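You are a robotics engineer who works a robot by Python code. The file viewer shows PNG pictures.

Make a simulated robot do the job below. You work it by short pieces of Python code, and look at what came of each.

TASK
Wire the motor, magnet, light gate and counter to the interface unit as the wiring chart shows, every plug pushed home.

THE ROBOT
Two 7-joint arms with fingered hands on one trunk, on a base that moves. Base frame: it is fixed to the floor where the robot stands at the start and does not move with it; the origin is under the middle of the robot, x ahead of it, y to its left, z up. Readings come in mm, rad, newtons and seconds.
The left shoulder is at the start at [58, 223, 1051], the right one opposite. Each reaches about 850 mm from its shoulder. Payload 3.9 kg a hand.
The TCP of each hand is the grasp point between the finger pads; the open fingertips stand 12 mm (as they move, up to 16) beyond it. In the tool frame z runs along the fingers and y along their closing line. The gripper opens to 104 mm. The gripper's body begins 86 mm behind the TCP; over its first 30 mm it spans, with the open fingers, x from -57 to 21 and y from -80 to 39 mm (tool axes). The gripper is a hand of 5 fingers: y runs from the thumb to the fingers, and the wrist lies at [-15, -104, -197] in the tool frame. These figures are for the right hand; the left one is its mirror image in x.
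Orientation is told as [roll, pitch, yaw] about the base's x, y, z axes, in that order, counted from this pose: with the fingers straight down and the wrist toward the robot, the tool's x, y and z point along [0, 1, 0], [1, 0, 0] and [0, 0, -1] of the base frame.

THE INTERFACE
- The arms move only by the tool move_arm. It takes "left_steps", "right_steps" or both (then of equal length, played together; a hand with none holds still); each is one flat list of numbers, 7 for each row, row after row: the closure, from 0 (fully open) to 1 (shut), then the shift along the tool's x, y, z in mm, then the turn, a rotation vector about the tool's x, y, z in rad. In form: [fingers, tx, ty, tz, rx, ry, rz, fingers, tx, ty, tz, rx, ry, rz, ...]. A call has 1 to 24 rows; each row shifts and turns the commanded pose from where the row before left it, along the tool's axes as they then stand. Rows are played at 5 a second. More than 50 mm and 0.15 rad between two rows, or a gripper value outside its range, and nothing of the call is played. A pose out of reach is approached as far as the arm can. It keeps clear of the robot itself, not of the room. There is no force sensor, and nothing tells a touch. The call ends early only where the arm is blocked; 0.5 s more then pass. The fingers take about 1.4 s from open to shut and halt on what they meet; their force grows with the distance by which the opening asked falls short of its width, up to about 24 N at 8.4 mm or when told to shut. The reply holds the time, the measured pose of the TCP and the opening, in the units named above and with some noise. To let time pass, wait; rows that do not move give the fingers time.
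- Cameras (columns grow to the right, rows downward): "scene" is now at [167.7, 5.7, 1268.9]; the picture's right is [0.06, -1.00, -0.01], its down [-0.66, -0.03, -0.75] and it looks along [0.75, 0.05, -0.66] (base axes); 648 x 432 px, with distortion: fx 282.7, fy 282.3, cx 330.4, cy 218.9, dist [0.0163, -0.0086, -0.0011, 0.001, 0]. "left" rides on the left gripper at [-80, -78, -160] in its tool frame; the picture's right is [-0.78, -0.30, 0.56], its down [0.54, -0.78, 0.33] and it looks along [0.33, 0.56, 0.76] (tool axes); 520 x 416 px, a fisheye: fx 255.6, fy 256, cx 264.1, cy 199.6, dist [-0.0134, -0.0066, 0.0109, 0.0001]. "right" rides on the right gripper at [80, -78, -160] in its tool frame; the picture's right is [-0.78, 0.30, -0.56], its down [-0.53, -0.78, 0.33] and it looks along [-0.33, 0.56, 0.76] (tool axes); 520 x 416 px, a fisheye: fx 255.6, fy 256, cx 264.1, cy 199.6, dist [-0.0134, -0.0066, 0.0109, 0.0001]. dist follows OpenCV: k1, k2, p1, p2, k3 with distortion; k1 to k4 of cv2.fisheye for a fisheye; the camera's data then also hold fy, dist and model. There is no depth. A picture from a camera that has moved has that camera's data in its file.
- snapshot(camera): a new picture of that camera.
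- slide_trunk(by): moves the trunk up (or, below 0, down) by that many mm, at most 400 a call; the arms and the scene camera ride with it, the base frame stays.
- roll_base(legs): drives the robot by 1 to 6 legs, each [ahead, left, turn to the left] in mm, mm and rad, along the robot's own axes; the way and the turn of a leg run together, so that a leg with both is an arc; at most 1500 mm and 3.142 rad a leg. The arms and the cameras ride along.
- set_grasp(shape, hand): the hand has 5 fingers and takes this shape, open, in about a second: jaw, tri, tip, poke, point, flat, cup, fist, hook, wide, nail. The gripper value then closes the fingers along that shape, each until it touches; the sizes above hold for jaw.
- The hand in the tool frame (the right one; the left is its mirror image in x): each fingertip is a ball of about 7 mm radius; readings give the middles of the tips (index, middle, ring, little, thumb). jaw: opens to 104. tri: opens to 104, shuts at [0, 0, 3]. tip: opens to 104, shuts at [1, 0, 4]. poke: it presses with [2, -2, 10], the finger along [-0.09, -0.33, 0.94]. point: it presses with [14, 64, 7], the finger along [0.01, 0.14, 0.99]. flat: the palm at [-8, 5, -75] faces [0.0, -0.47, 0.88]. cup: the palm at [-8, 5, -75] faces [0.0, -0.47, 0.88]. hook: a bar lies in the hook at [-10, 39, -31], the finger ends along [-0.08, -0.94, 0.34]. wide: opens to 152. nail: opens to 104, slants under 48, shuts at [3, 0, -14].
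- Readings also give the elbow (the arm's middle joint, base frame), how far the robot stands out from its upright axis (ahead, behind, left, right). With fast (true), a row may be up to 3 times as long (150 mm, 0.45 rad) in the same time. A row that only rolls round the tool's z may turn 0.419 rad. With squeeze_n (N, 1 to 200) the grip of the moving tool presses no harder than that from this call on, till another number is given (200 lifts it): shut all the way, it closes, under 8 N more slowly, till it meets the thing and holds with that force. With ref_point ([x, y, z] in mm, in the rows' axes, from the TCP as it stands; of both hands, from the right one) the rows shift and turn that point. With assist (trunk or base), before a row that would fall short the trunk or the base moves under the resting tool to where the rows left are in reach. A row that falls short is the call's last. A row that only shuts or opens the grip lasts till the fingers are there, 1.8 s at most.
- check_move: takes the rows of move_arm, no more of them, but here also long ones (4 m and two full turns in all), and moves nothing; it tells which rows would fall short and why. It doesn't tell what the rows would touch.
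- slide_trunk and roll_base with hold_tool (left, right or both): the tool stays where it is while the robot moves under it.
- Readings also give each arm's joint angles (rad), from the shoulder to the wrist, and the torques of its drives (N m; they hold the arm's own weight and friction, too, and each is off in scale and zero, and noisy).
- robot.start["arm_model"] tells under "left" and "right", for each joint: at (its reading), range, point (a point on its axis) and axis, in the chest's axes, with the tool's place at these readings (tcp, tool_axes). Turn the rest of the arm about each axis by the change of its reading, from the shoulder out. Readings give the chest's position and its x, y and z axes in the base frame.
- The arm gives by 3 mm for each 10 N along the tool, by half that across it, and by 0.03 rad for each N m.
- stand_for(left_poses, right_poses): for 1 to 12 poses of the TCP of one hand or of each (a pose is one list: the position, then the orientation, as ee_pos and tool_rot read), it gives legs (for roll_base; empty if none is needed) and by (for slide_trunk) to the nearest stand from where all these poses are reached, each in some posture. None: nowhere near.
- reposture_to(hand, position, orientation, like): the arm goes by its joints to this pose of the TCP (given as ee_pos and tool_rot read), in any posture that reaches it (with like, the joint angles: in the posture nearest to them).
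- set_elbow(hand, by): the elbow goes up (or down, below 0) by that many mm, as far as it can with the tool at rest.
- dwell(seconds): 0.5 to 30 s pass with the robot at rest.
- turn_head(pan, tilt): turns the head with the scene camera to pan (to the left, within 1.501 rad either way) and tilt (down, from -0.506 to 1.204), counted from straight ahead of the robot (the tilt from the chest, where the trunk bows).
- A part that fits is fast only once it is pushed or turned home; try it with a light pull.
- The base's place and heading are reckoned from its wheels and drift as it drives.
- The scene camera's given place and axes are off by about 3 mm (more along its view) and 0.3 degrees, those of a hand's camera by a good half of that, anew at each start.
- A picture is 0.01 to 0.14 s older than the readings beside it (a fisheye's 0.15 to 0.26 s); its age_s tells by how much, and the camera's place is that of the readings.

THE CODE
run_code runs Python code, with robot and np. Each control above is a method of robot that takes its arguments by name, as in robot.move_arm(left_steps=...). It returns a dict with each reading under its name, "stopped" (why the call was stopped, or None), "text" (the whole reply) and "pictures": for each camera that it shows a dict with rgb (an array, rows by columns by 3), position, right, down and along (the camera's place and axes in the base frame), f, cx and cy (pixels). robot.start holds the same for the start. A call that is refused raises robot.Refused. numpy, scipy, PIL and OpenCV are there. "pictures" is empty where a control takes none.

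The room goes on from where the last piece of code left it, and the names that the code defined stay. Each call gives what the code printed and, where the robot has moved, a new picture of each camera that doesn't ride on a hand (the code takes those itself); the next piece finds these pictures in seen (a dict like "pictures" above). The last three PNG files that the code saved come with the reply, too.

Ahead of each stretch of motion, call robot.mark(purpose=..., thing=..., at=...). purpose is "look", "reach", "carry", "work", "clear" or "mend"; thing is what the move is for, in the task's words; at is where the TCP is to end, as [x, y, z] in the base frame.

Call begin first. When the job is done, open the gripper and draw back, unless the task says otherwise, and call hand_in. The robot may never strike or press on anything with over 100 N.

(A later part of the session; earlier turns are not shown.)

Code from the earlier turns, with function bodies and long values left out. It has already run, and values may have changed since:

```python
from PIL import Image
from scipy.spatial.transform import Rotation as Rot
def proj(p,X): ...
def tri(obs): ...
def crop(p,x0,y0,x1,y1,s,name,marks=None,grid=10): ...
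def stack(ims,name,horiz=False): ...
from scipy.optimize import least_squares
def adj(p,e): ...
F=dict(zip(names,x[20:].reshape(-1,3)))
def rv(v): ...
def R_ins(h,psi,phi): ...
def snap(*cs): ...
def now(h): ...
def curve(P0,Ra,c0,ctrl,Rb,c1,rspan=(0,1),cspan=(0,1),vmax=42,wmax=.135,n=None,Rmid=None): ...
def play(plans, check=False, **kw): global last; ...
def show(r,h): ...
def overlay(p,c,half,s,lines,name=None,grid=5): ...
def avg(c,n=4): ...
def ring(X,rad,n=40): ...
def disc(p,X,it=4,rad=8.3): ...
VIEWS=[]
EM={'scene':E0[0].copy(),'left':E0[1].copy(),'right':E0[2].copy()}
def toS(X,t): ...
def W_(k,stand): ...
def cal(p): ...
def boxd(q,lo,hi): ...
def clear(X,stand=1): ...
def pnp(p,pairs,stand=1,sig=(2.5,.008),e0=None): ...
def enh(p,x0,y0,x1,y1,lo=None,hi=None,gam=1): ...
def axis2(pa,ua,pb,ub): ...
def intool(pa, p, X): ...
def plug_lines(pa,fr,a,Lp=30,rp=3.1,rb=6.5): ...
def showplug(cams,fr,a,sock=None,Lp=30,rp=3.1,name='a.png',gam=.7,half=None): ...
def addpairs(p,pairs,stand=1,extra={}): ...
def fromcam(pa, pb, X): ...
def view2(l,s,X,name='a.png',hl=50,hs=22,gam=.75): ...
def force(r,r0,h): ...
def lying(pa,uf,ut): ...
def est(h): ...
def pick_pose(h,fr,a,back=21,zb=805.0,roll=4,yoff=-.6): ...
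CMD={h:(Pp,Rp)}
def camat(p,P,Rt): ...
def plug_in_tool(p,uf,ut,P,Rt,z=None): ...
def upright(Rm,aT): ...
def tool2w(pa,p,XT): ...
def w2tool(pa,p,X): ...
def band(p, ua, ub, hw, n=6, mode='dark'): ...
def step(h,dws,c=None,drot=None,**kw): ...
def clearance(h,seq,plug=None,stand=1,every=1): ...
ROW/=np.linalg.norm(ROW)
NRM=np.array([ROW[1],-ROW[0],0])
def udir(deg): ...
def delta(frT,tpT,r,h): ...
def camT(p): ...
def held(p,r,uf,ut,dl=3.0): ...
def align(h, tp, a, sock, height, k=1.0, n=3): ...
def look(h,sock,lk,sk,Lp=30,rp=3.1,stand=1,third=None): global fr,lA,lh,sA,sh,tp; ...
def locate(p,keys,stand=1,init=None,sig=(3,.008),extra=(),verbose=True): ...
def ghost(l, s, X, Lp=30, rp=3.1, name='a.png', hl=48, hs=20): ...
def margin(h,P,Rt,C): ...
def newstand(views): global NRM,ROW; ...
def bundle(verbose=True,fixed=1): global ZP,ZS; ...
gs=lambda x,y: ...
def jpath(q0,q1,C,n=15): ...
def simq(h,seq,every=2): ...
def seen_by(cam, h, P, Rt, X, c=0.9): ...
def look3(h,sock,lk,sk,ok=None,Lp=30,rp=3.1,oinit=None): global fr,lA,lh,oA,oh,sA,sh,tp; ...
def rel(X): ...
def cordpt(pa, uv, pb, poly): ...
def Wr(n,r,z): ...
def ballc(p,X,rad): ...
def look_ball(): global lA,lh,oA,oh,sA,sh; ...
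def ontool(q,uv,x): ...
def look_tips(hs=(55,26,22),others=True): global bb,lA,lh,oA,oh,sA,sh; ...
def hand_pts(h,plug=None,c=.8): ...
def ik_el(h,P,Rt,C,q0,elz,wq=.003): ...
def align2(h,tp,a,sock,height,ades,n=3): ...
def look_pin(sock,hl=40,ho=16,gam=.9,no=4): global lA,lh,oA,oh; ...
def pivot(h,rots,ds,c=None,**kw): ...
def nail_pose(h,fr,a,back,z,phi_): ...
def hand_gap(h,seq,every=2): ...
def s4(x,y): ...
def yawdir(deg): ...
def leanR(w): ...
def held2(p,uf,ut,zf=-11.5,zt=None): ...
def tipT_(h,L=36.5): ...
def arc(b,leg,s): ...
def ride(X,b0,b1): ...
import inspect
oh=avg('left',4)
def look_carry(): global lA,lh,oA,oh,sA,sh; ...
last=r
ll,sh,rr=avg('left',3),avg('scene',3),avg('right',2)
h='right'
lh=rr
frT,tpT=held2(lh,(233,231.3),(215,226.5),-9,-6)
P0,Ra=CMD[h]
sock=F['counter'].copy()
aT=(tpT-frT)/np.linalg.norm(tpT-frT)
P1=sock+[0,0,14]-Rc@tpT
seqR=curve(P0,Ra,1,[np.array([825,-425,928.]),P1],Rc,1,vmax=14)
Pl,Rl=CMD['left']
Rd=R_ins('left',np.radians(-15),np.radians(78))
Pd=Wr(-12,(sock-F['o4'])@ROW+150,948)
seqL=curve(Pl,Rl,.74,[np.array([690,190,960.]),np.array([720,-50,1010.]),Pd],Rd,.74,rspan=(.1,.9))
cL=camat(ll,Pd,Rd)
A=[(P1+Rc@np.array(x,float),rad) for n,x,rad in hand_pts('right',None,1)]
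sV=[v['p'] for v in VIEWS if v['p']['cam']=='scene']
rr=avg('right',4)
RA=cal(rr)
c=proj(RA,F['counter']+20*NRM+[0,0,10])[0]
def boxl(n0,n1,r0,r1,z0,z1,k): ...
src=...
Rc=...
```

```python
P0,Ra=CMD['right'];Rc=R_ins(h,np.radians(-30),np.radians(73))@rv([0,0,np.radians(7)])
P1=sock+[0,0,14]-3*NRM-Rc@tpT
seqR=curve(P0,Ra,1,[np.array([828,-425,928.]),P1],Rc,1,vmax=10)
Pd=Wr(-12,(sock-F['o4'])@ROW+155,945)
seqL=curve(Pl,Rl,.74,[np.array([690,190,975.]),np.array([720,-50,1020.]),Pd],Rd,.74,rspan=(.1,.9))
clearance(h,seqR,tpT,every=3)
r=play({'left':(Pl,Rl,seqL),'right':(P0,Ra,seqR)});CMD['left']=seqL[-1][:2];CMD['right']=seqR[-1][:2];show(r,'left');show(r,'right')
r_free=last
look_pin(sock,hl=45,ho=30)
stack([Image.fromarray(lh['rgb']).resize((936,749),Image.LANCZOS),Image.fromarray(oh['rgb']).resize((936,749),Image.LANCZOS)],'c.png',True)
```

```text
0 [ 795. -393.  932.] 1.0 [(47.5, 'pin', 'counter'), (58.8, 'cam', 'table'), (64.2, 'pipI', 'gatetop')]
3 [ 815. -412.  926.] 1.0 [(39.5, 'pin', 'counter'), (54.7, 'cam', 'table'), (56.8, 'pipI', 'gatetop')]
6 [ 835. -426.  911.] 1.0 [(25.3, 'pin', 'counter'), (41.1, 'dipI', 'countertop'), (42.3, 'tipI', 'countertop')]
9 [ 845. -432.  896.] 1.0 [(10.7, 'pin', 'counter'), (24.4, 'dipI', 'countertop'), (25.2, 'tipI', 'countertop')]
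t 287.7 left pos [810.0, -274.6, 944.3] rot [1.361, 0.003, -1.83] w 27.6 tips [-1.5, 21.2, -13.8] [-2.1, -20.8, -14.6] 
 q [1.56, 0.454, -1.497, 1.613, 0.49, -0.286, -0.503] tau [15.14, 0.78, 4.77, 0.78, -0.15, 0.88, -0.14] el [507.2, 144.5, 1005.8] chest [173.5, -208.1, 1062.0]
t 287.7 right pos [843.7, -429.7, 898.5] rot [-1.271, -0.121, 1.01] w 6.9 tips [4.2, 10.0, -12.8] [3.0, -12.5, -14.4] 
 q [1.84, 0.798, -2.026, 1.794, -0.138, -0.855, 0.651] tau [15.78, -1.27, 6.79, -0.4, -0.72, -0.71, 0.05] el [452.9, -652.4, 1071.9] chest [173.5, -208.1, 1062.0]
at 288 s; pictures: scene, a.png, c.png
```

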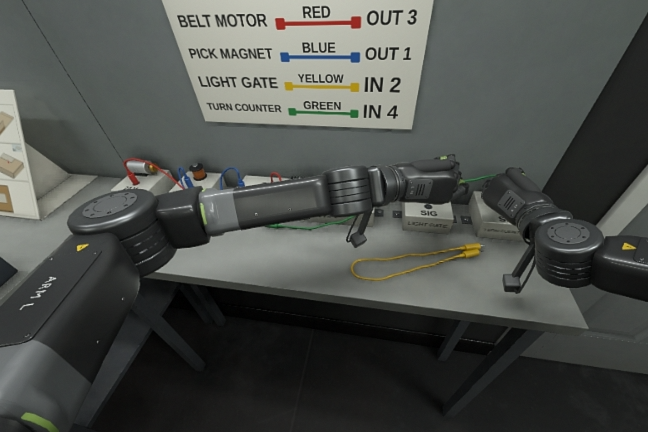

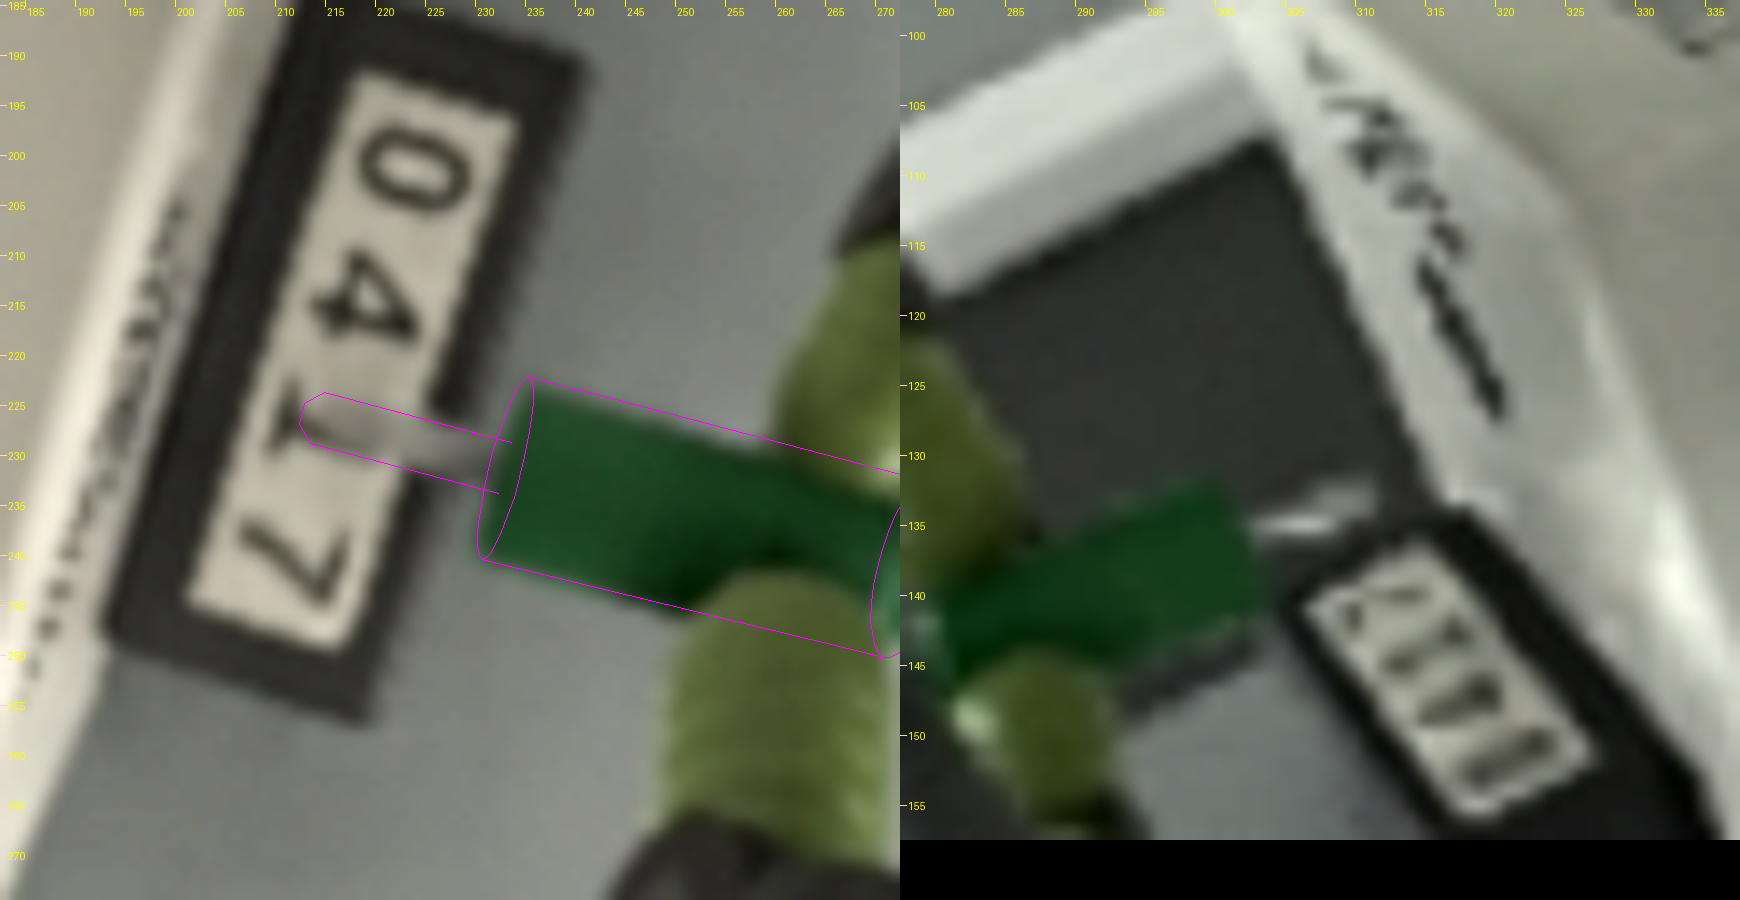

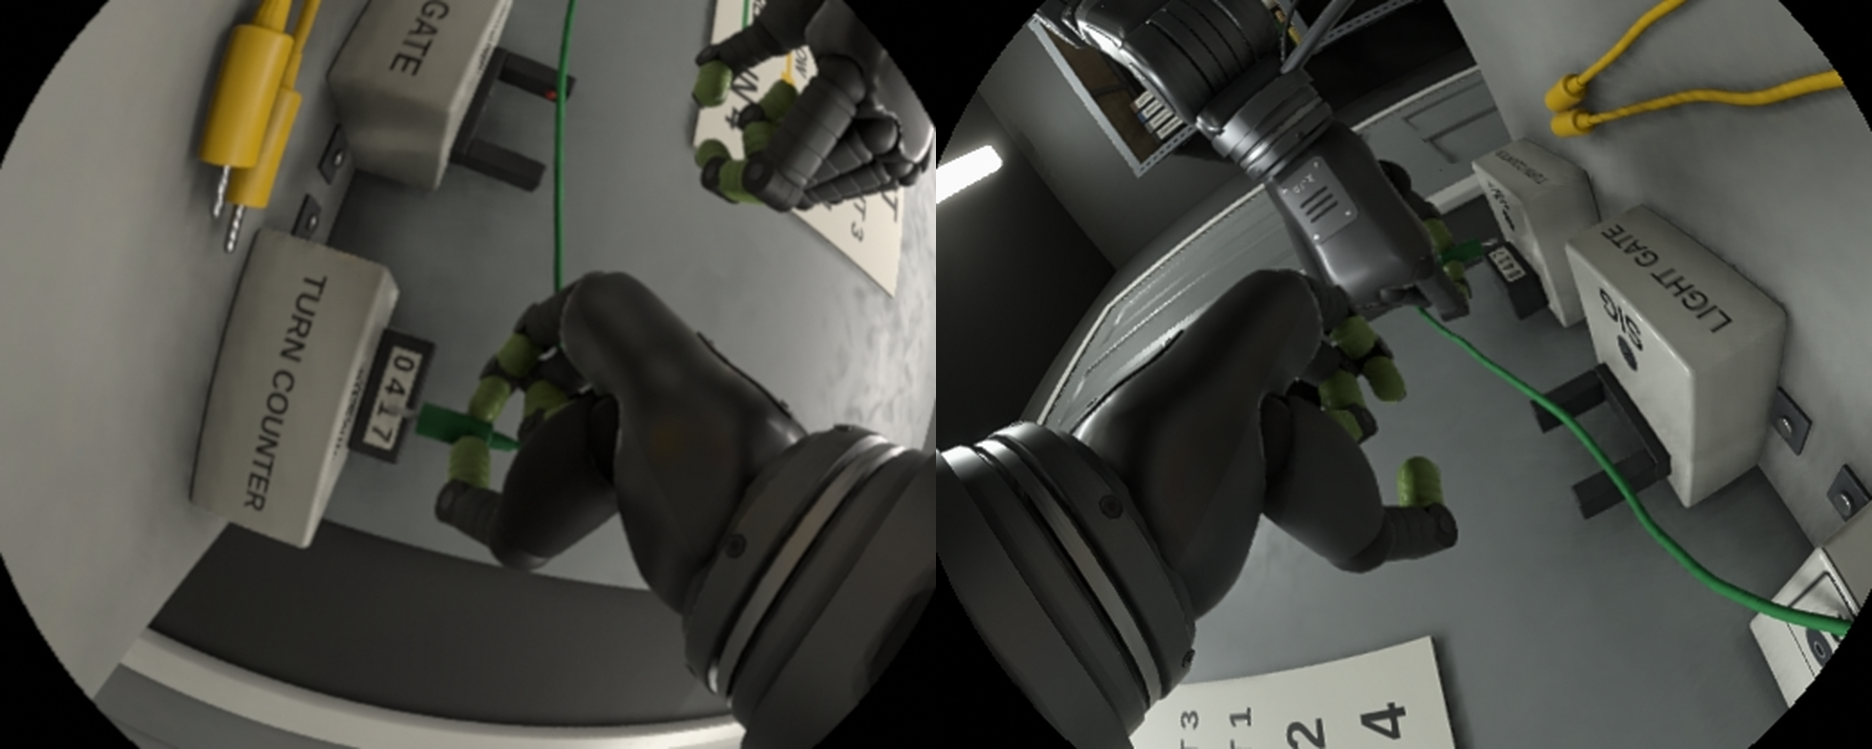

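```python
oh=avg('left',6);lh=avg('right',5)
oA,pr=locate(oh,['gate'],sig=(1.5,.004),extra=[('counter',(317.6,121.8),.3)])
lA=cal(lh)
bx=lambda k:(boxl(-35.5,70,-48,48,800,847.2,k),(0,255,255))
c=proj(lA,sock+[0,0,5])[0]
a_=overlay(enh(lh,int(c[0])-90,int(c[1])-90,int(c[0])+90,int(c[1])+90,gam=1),c,90,5,[(ring(sock,8.2),(0,255,0)),bx('counter'),(boxl(32,58,-28,28,847.2,873,'counter'),(255,0,255))])
c=proj(oA,sock+[0,0,15])[0]
b_=overlay(enh(oh,int(c[0])-25,int(c[1])-25,int(c[0])+25,int(c[1])+25,gam=.7),c,25,18,[(ring(sock,8.2),(0,255,0))])
stack([a_,b_],'a.png',True)
crop(enh(lh,180,200,250,260,gam=.9),180,200,250,260,18,'b.png',grid=5)
print(lA['position'],oA['position'])
```

```text
left d [ 0.96  0.51  0.13 -1.8   1.77  0.64] {'counter': [0.0, 0.1], 'gate': [0.0, -0.0]}
[ 652.81 -401.27  859.  ] [ 665.54 -154.06  898.9 ]
at 288 s; pictures: a.png, b.png
```

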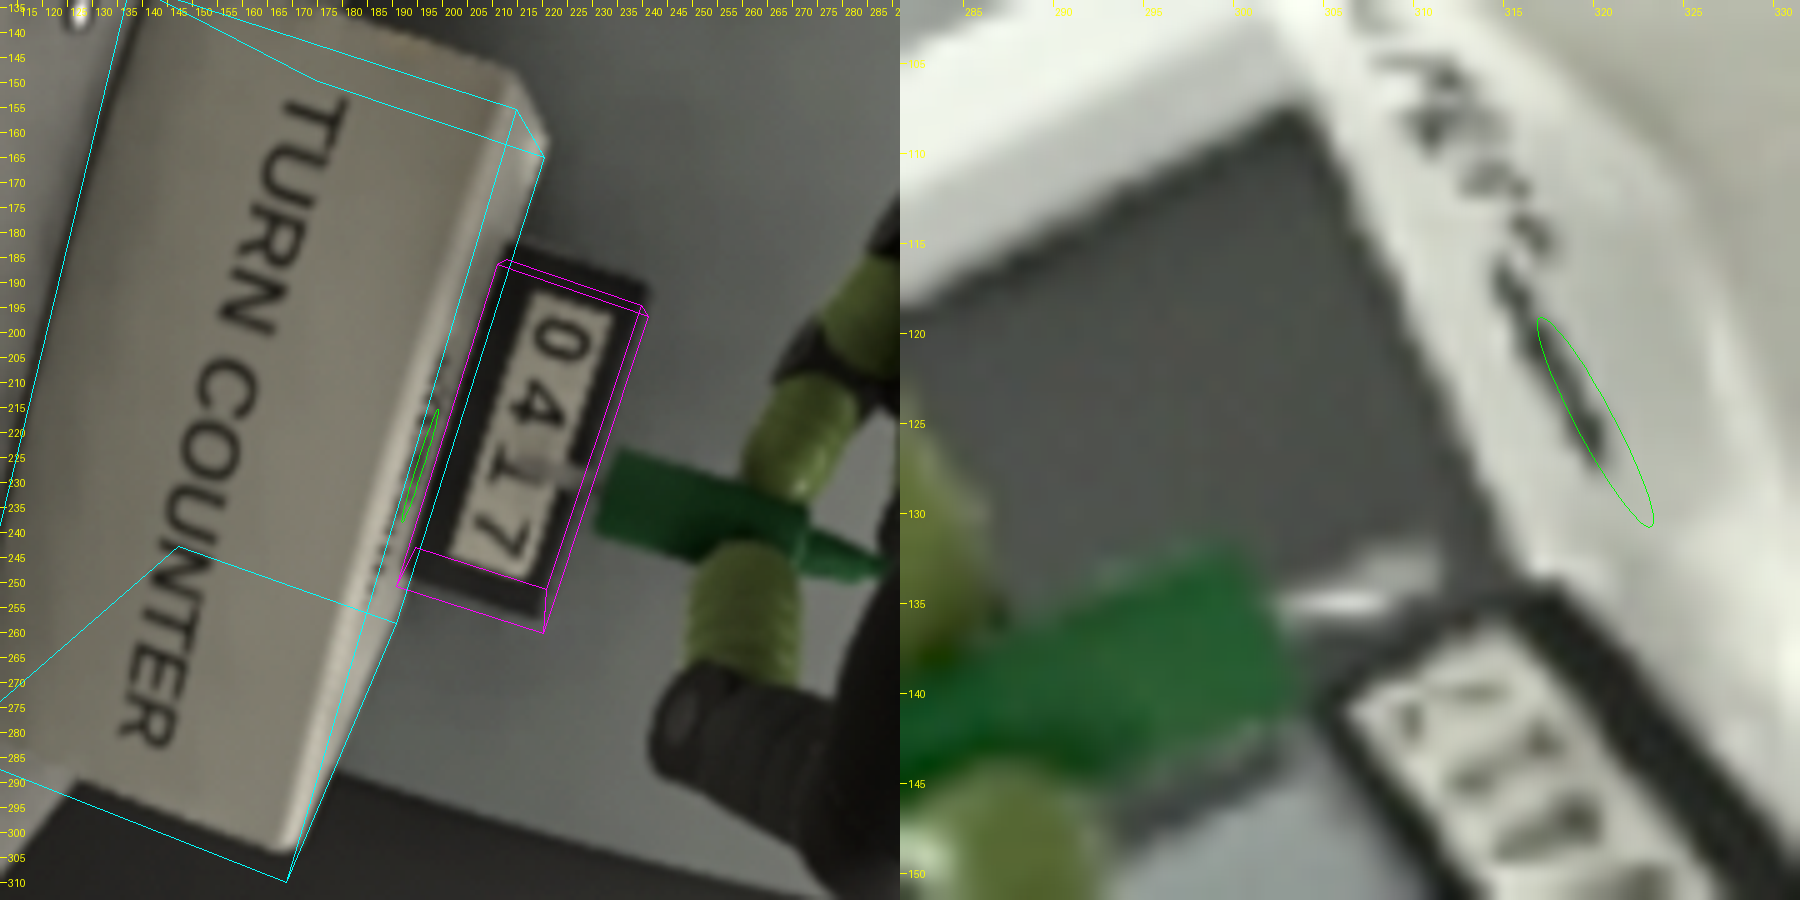

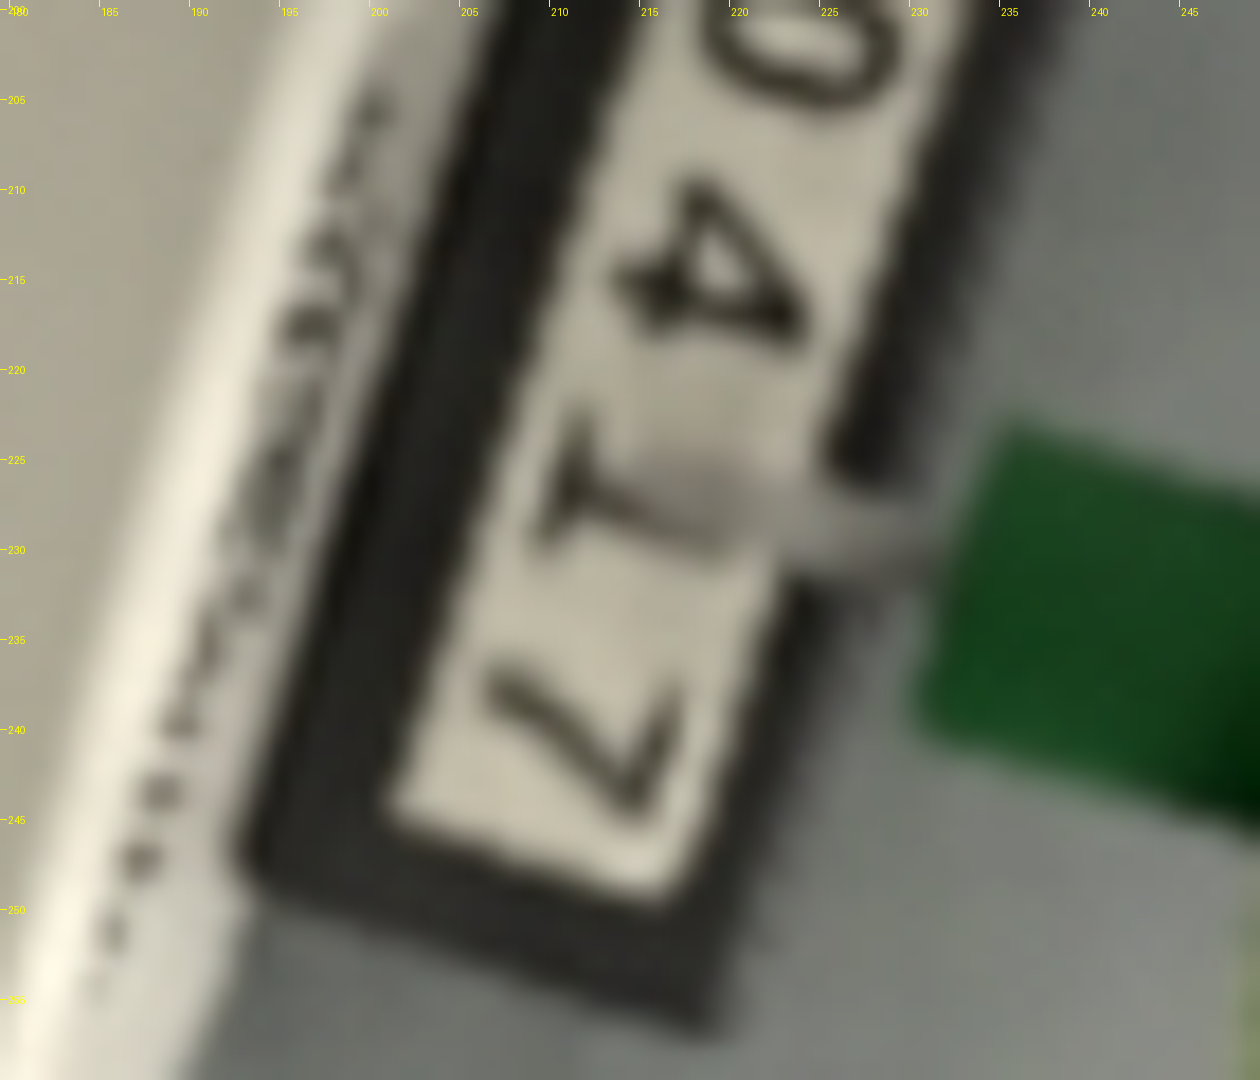

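```python
a_=crop(enh(rr,140,195,200,260,gam=.8),140,195,200,260,15,None,grid=5)
b_=crop(enh(lh,190,180,250,260,gam=.9),190,180,250,260,15,None,grid=5)
stack([a_,b_],'a.png',True)
crop(enh(oh,295,110,335,160,gam=.8),295,110,335,160,24,'b.png',grid=5)
```

```text
at 288 s; pictures: a.png, b.png
```

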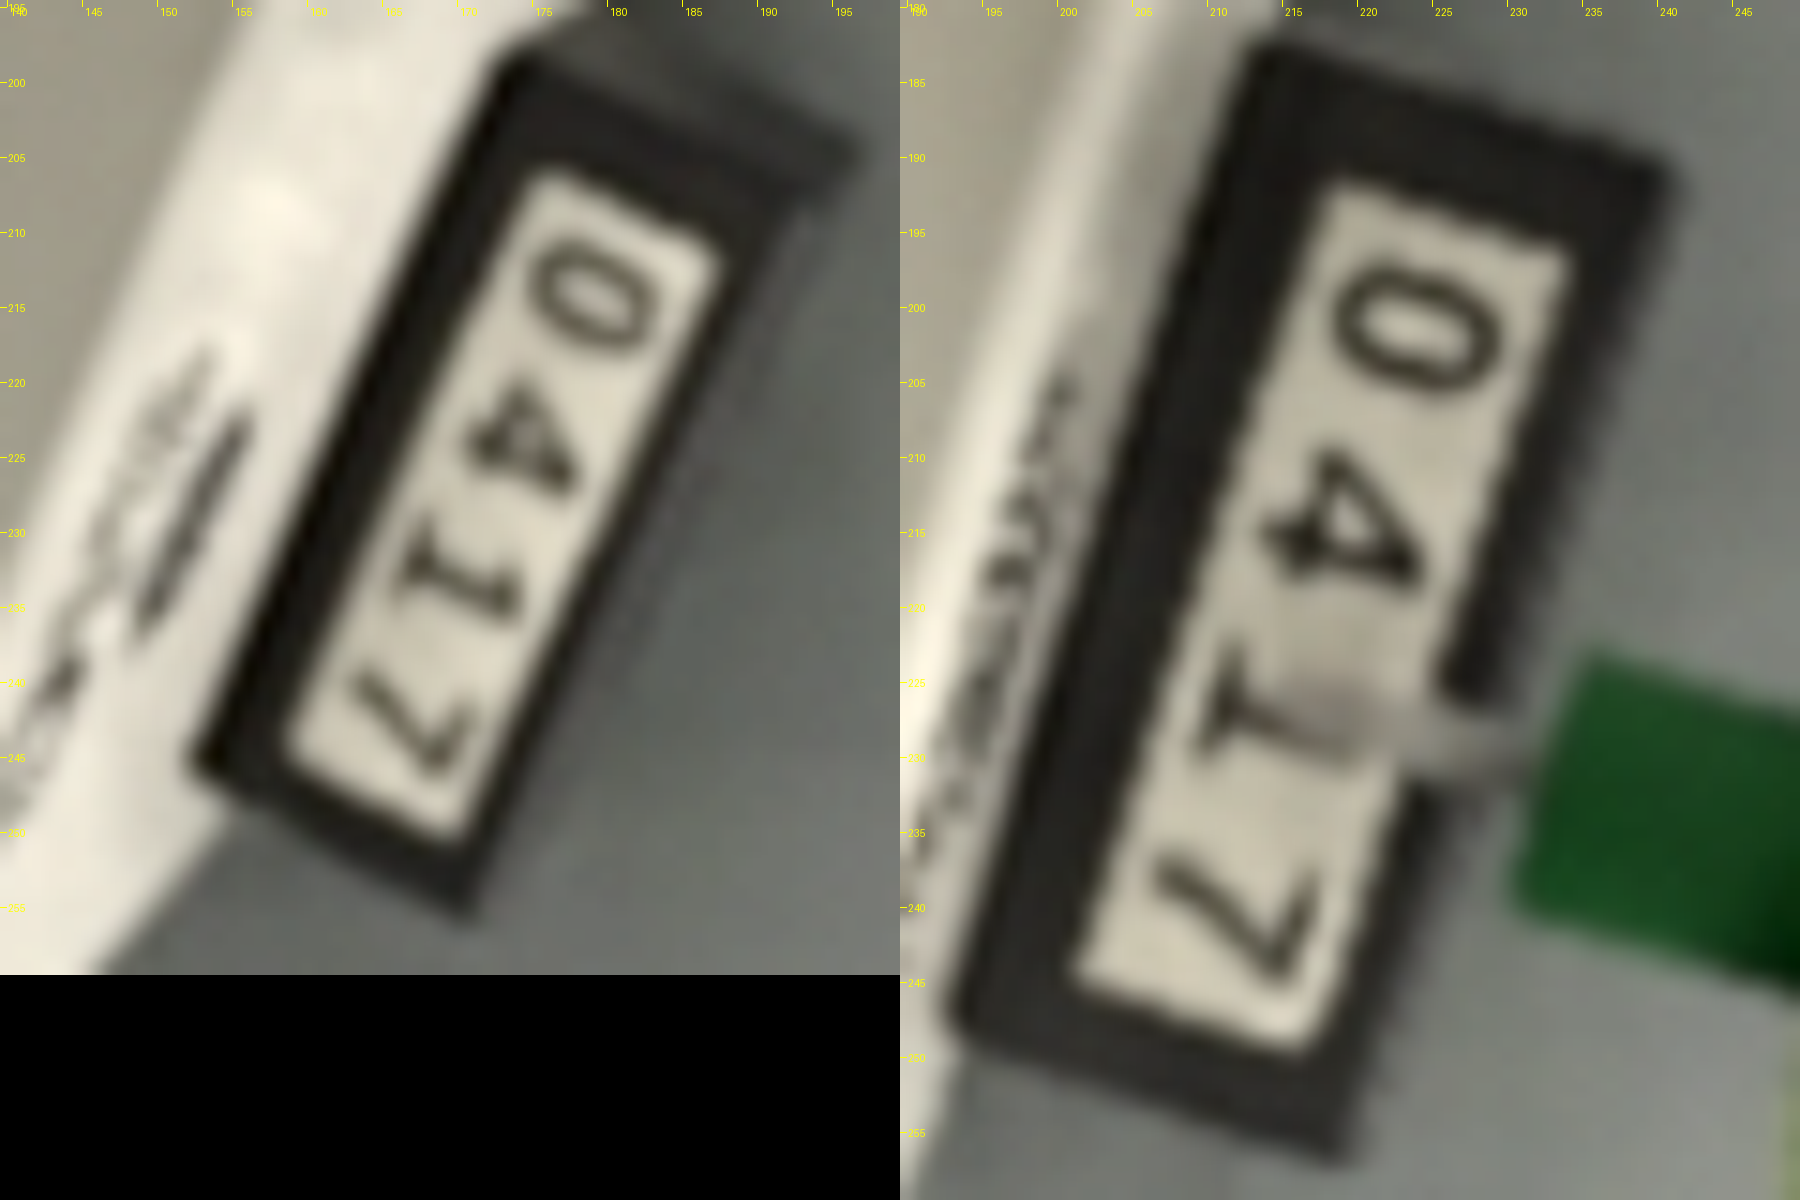

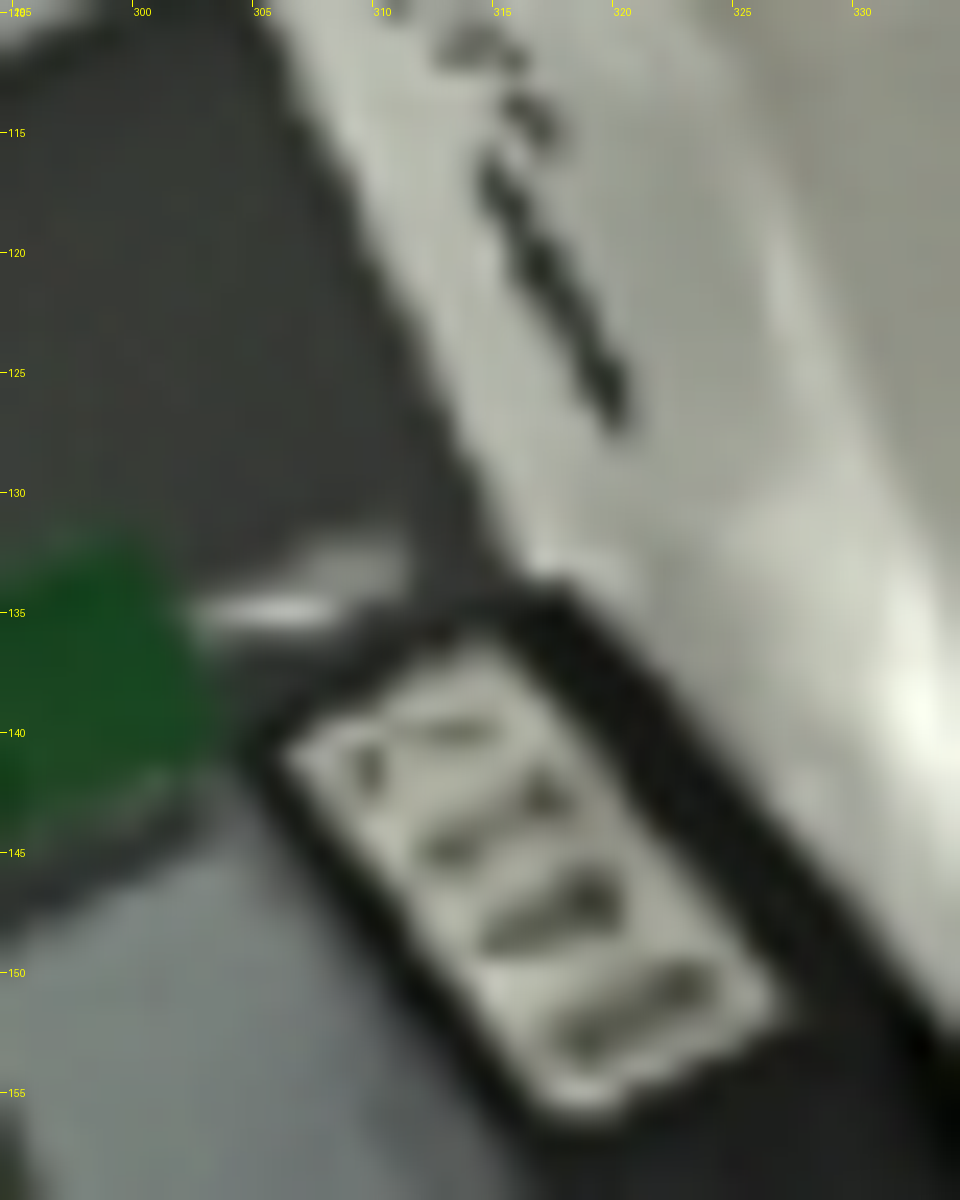

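```python
cc=(sock-F['o4'])@ROW
def winpts(g): return np.array([Wr(g[0],cc+g[1],g[3]),Wr(g[0],cc+g[1],g[4]),Wr(g[0],cc+g[2],g[4]),Wr(g[0],cc+g[2],g[3])])
obsW=[(rr,[(175.3,205.3),(188,211.3),(170,251.2),(158,245.2)],[(sock,(152.3,229.5))]),
      (lh,[(218.3,191.2),(234.5,196.3),(216.8,250),(200.8,245)],[]),
      (oh,[(327.7,151.3),(318.3,156.5),(305.8,141),(314.5,135.8)],[(sock,(317.5,121.7)),(F['gate'],pr[1][1])])]
def res(x):
    g=x[:5];out=[]
    for i,(p,w,ex) in enumerate(obsW):
        d=x[5+6*i:11+6*i];pa=adj(p,EM[p['cam']]+d)
        out+=list(((proj(pa,winpts(g))-w)/.3).ravel())
        for X,uv in ex: out+=list((proj(pa,X)[0]-uv)/.25)
        out+=list(d[:3]/1.2)+list(d[3:]/.004)
    return np.array(out)
so=least_squares(res,np.r_[32,23,-23,854,868,np.zeros(18)],x_scale=[1]*5+[1,1,1,.003,.003,.003]*3);print(so.x[:5],so.cost,so.x[5:].reshape(3,6)*[1,1,1,1e3,1e3,1e3]);WG=so.x[:5];WP=winpts(WG)
lA=adj(lh,EM['right']+so.x[11:17]);oA=adj(oh,EM['left']+so.x[17:23])
fr,e1=tri([(lA,(232.8,231.2)),(oA,(301.7,136.3))]);tp,e2=tri([(lA,(214.3,226.3)),(oA,(311.3,132.9))]);print(fr-sock,e1,tp-sock,e2,np.linalg.norm(tp-fr))
re_,fr2=axis2(lA,[(271.5,241.5),(232.8,231.2)],oA,[(281,143),(301.7,136.3)]);a=(fr2-re_)/np.linalg.norm(fr2-re_);print(a,np.linalg.norm(fr2-re_),(tp-fr)/np.linalg.norm(tp-fr))
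print('tool',w2tool(lA,lh,re_),w2tool(lA,lh,fr),w2tool(lA,lh,tp))
showplug([lA,oA],fr,a,sock,13.5,1.75,'a.png',half=35)
```

```text
[ 30.91  23.56 -23.79 853.99 868.  ] 10.115184862396566 [[-0.42 -1.09  0.45  2.28 -0.42  3.77]
 [-0.49 -0.24 -0.89  0.24 -1.41 -0.57]
 [ 0.61  0.29  0.15 -2.29  3.1   2.49]]
[ 7.78  0.86 26.32] [array([-0.4, -0.2]), array([-0.2,  0.1])] [10.75 -0.44 12.73] [array([0.1, 0.1]), array([ 0.1, -0. ])] 13.964344932906032
[ 0.24 -0.08 -0.97] 29.27953112073259 [ 0.21 -0.09 -0.97]
tool [ -2.94  -1.51 -14.08] [22.31 -2.98  1.25] [34.3  -4.1   8.32]
at 288 s; pictures: a.png
```

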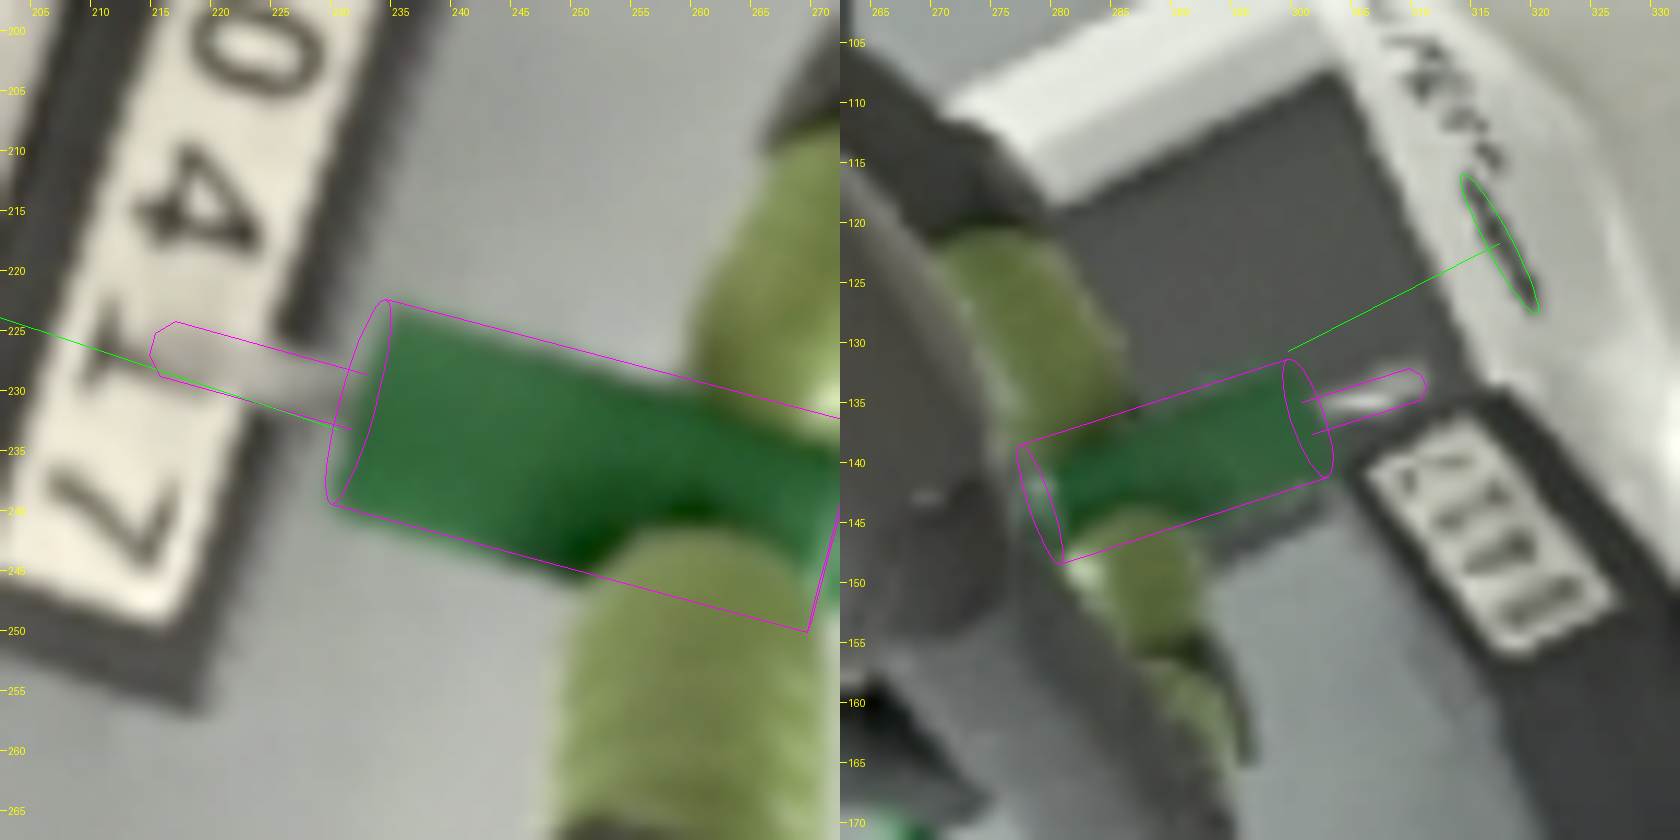

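```python
h='right';a=(a+(tp-fr)/np.linalg.norm(tp-fr)*.5);a/=np.linalg.norm(a);tp=fr+14*a*.5+(tp-fr)*.5
frT,tpT=w2tool(lA,lh,fr),w2tool(lA,lh,tp);Lp=14
ades=np.array([.05,-.025,-1]);ades/=np.linalg.norm(ades)
r=align2(h,tp,a,sock,3.0,ades);r_free=last
def look_ctr():
    global lh,oh,lA,oA
    snap(h);lh,oh=avg(h,4),avg('left',6)
    a_=crop(enh(lh,190,185,260,265,gam=.9),190,185,260,265,13,None,grid=5)
    b_=crop(enh(oh,290,108,330,148,gam=.8),290,108,330,148,24,None,grid=5)
    stack([a_,b_],'a.png',True)
look_ctr()
```

```text
0 [ 840. -433.  886.] 1.0 [(19.1, 'dipI', 'countertop'), (22.3, 'tipI', 'countertop'), (30.1, 'ipT', 'counter')]
1 [ 840. -433.  873.] 1 [(11.9, 'dipI', 'countertop'), (17.1, 'ipT', 'counter'), (17.6, 'tipI', 'countertop')]
t 288.7 right pos [838.8, -432.4, 885.3] rot [-1.085, -0.071, 0.996] w 6.9 tips [4.2, 10.0, -12.8] [3.0, -12.5, -14.4] 
 q [1.929, 0.796, -2.061, 1.775, 0.164, -0.738, 0.55] tau [15.74, -0.8, 7.32, -0.76, -0.84, -0.41, 0.21] el [452.0, -652.2, 1094.0] chest [173.5, -208.2, 1062.0]
at 289 s; pictures: scene, a.png
```

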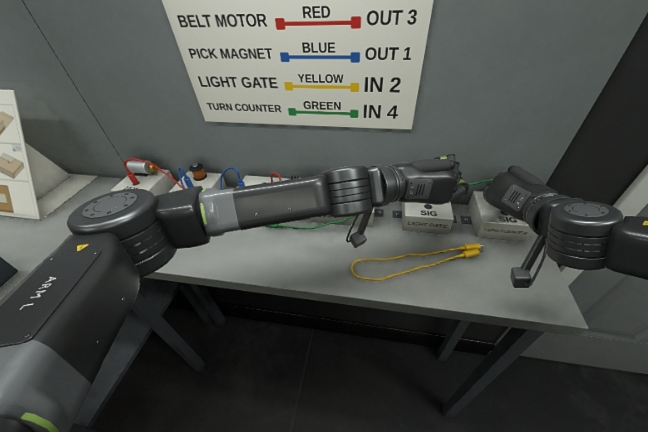

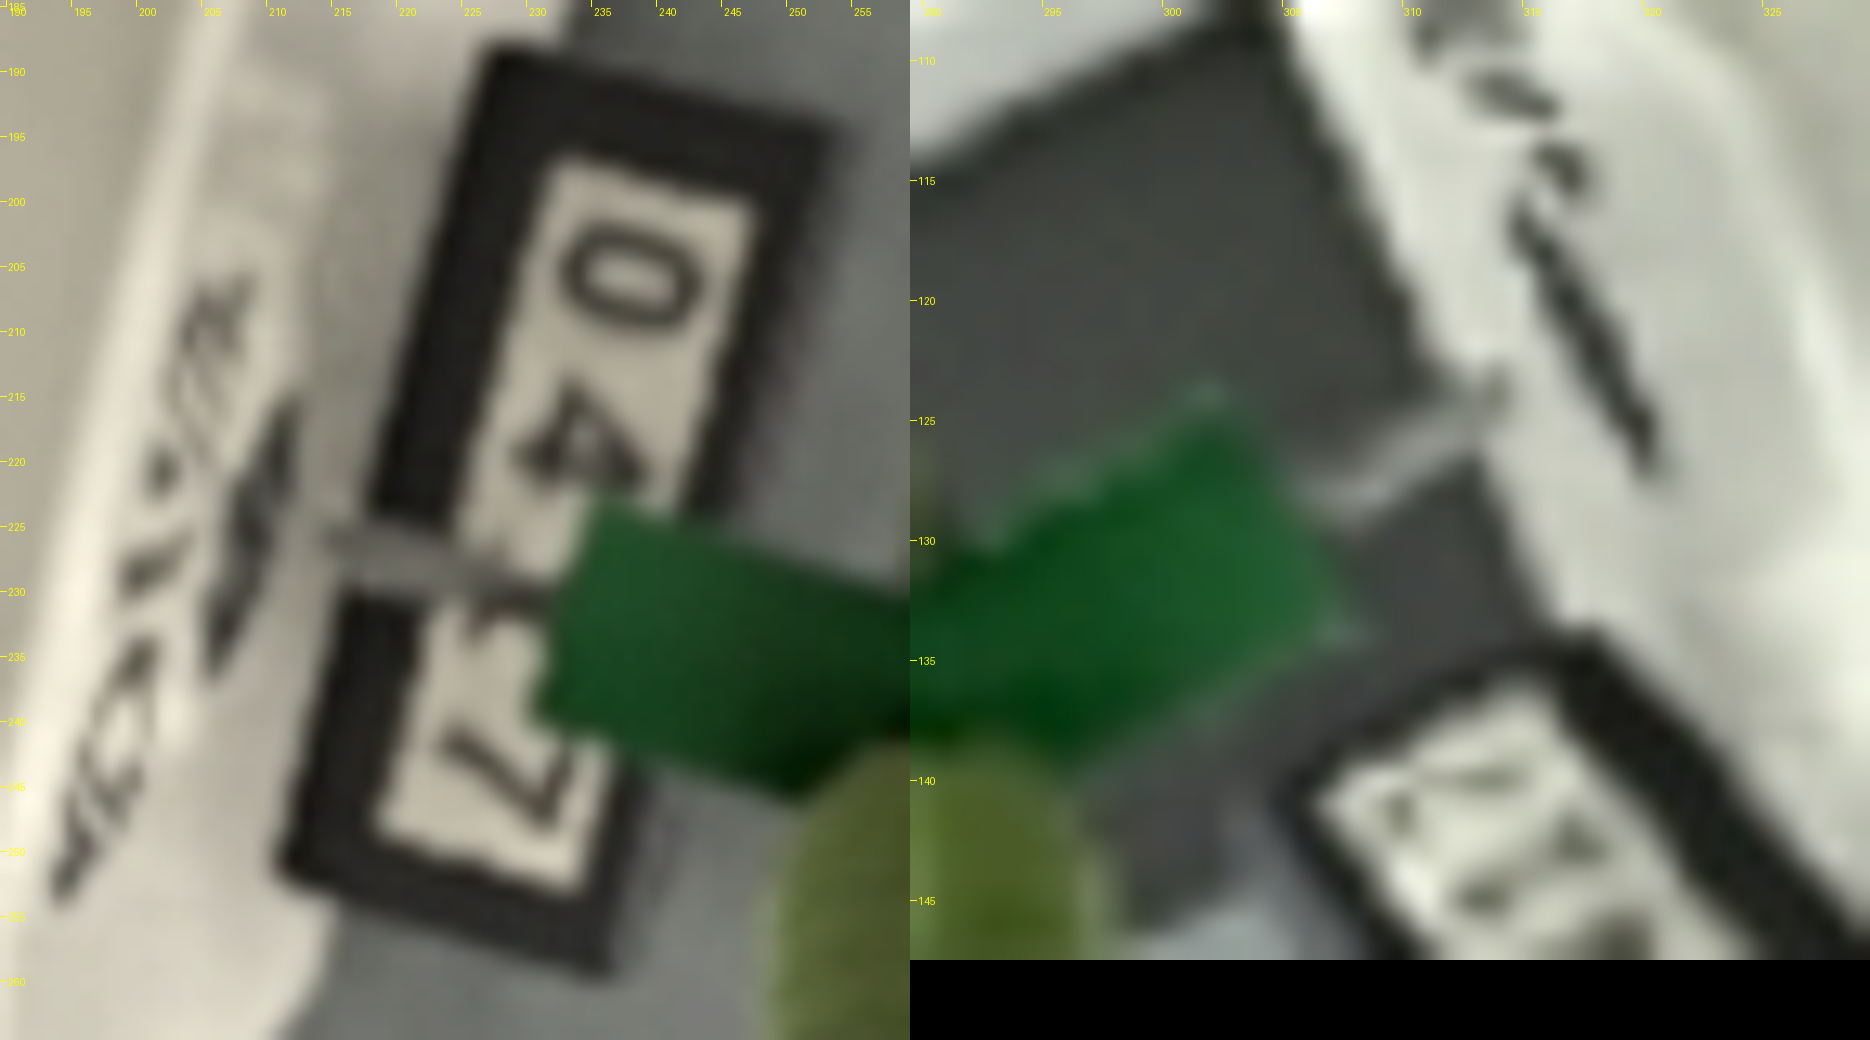

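```python
def regC(uvr,win,uvl):
    global lA,oA
    d,e=pnp(lh,[(sock,uvr,.25)]+[(X,w,.4) for X,w in zip(WP,win)],sig=(1.2,.004));lA=adj(lh,EM['right']+d);print(d*[1,1,1,1e3,1e3,1e3],e.round(1).tolist())
    oA,_=locate(oh,['gate'],sig=(1.5,.004),extra=[('counter',uvl,.2)])
regC((208.5,226),[(232.3,196.3),(247.8,199.8),(233.8,253.3),(218,248.3)],(317.5,121.7))
tp,e=tri([(lA,(214.3,226.3)),(oA,(314.2,123.8))]);fr,e2=tri([(lA,(232.8,231.2)),(oA,(305.3,128.6))]);print(tp-sock,e,fr-sock,e2,(tp-fr)/np.linalg.norm(tp-fr))
print('model',tool2w(lA,lh,tpT)-sock,tool2w(lA,lh,frT)-sock)
showplug([lA,oA],fr,(tp-fr)/np.linalg.norm(tp-fr),sock,14,1.75,'a.png',half=22)
```

```text
[ 0.2  -1.03  0.28 -0.6  -0.27 -0.16] [[0.1, -0.7], [-0.6, -0.2], [-0.1, 0.6], [-0.1, 0.2], [0.3, 0.6]]
left d [ 0.81  0.54  0.32 -1.39  2.24  1.23] {'counter': [0.0, 0.0], 'gate': [-0.0, -0.0]}
[0.2  0.43 4.68] [array([0.5, 0.2]), array([ 0.2, -0.2])] [ 0.4   0.77 18.19] [array([-0.4, -0.1]), array([-0.2,  0.1])] [-0.01 -0.03 -1.  ]
model [1.47 0.34 4.16] [ 0.86  0.75 18.12]
at 289 s; pictures: a.png
```

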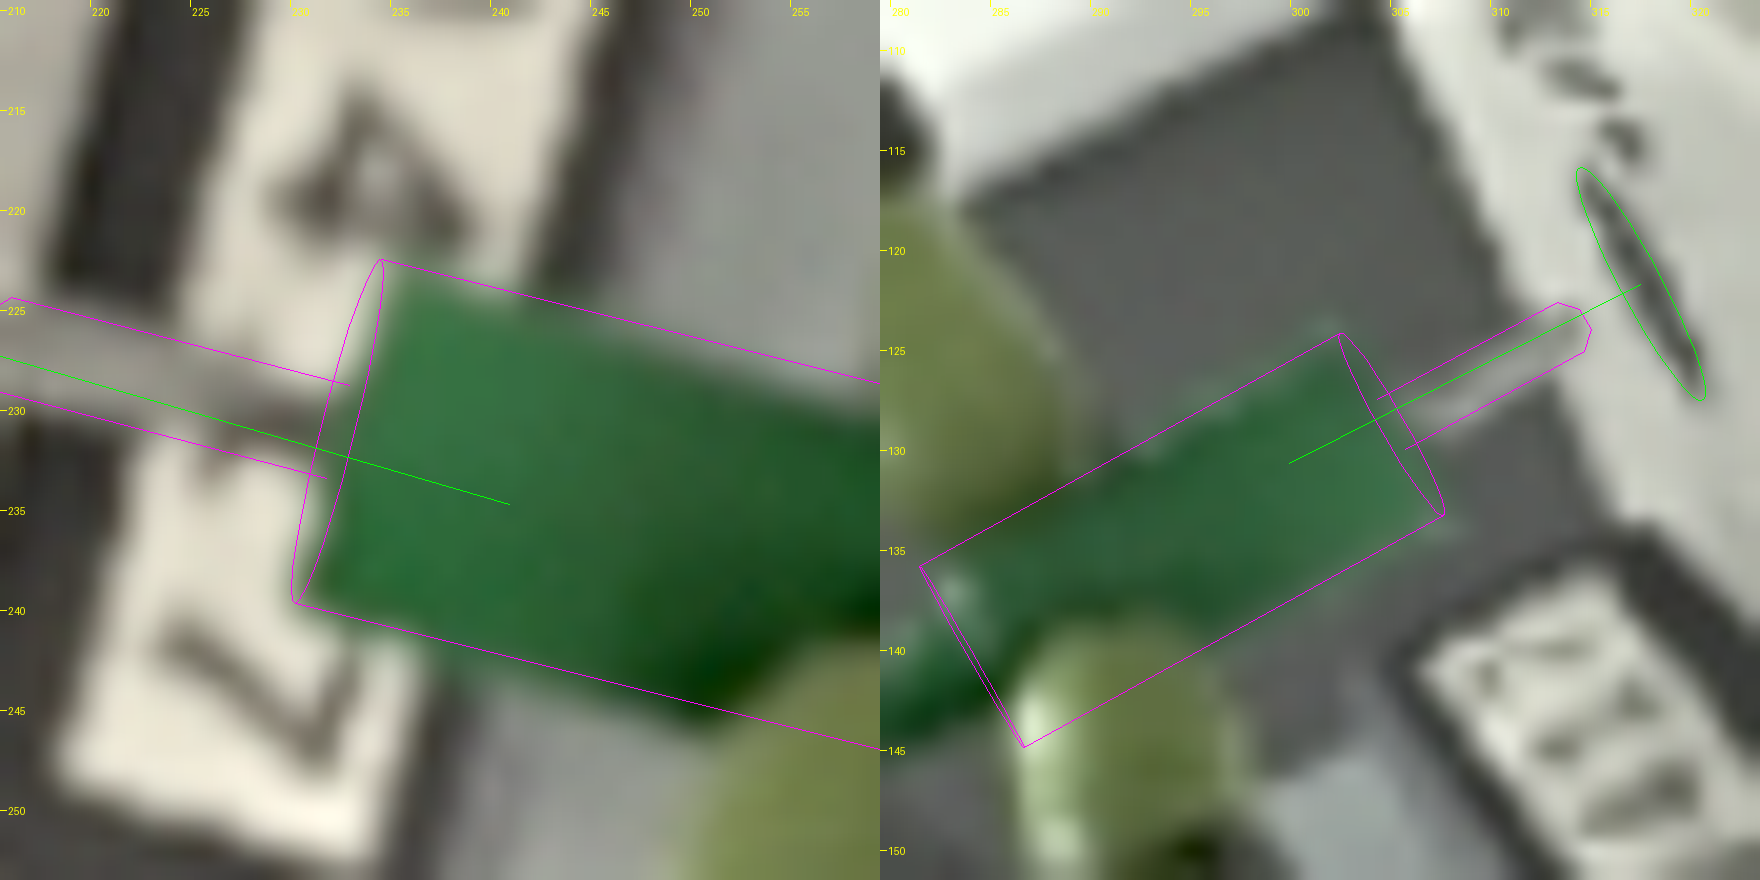

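```python
robot.mark(purpose='work',thing='green plug into the turn counter socket',at=[839,-433,866])
r=step(h,[[-.3,-.6,-2],[0,0,-2],[0,0,-2],[0,0,-2.5]])
look_ctr()
```

```text
moved [ 0.7 -0.1 -7.2] asked [-0.3 -0.6 -8.5] lag [-0.53  1.46  0.99] F [ 3.97  0.34 -4.95]
t 289.8 right pos [839.5, -432.5, 878.1] rot [-1.087, -0.072, 0.996] w 6.9 tips [4.2, 10.0, -12.8] [3.0, -12.5, -14.4] 
 q [1.936, 0.791, -2.087, 1.777, 0.138, -0.738, 0.586] tau [13.66, -1.98, 5.36, -1.2, -0.38, -0.21, 0.22] el [456.7, -649.0, 1092.4] chest [174.9, -207.8, 1059.8]
at 290 s; pictures: scene, a.png
```

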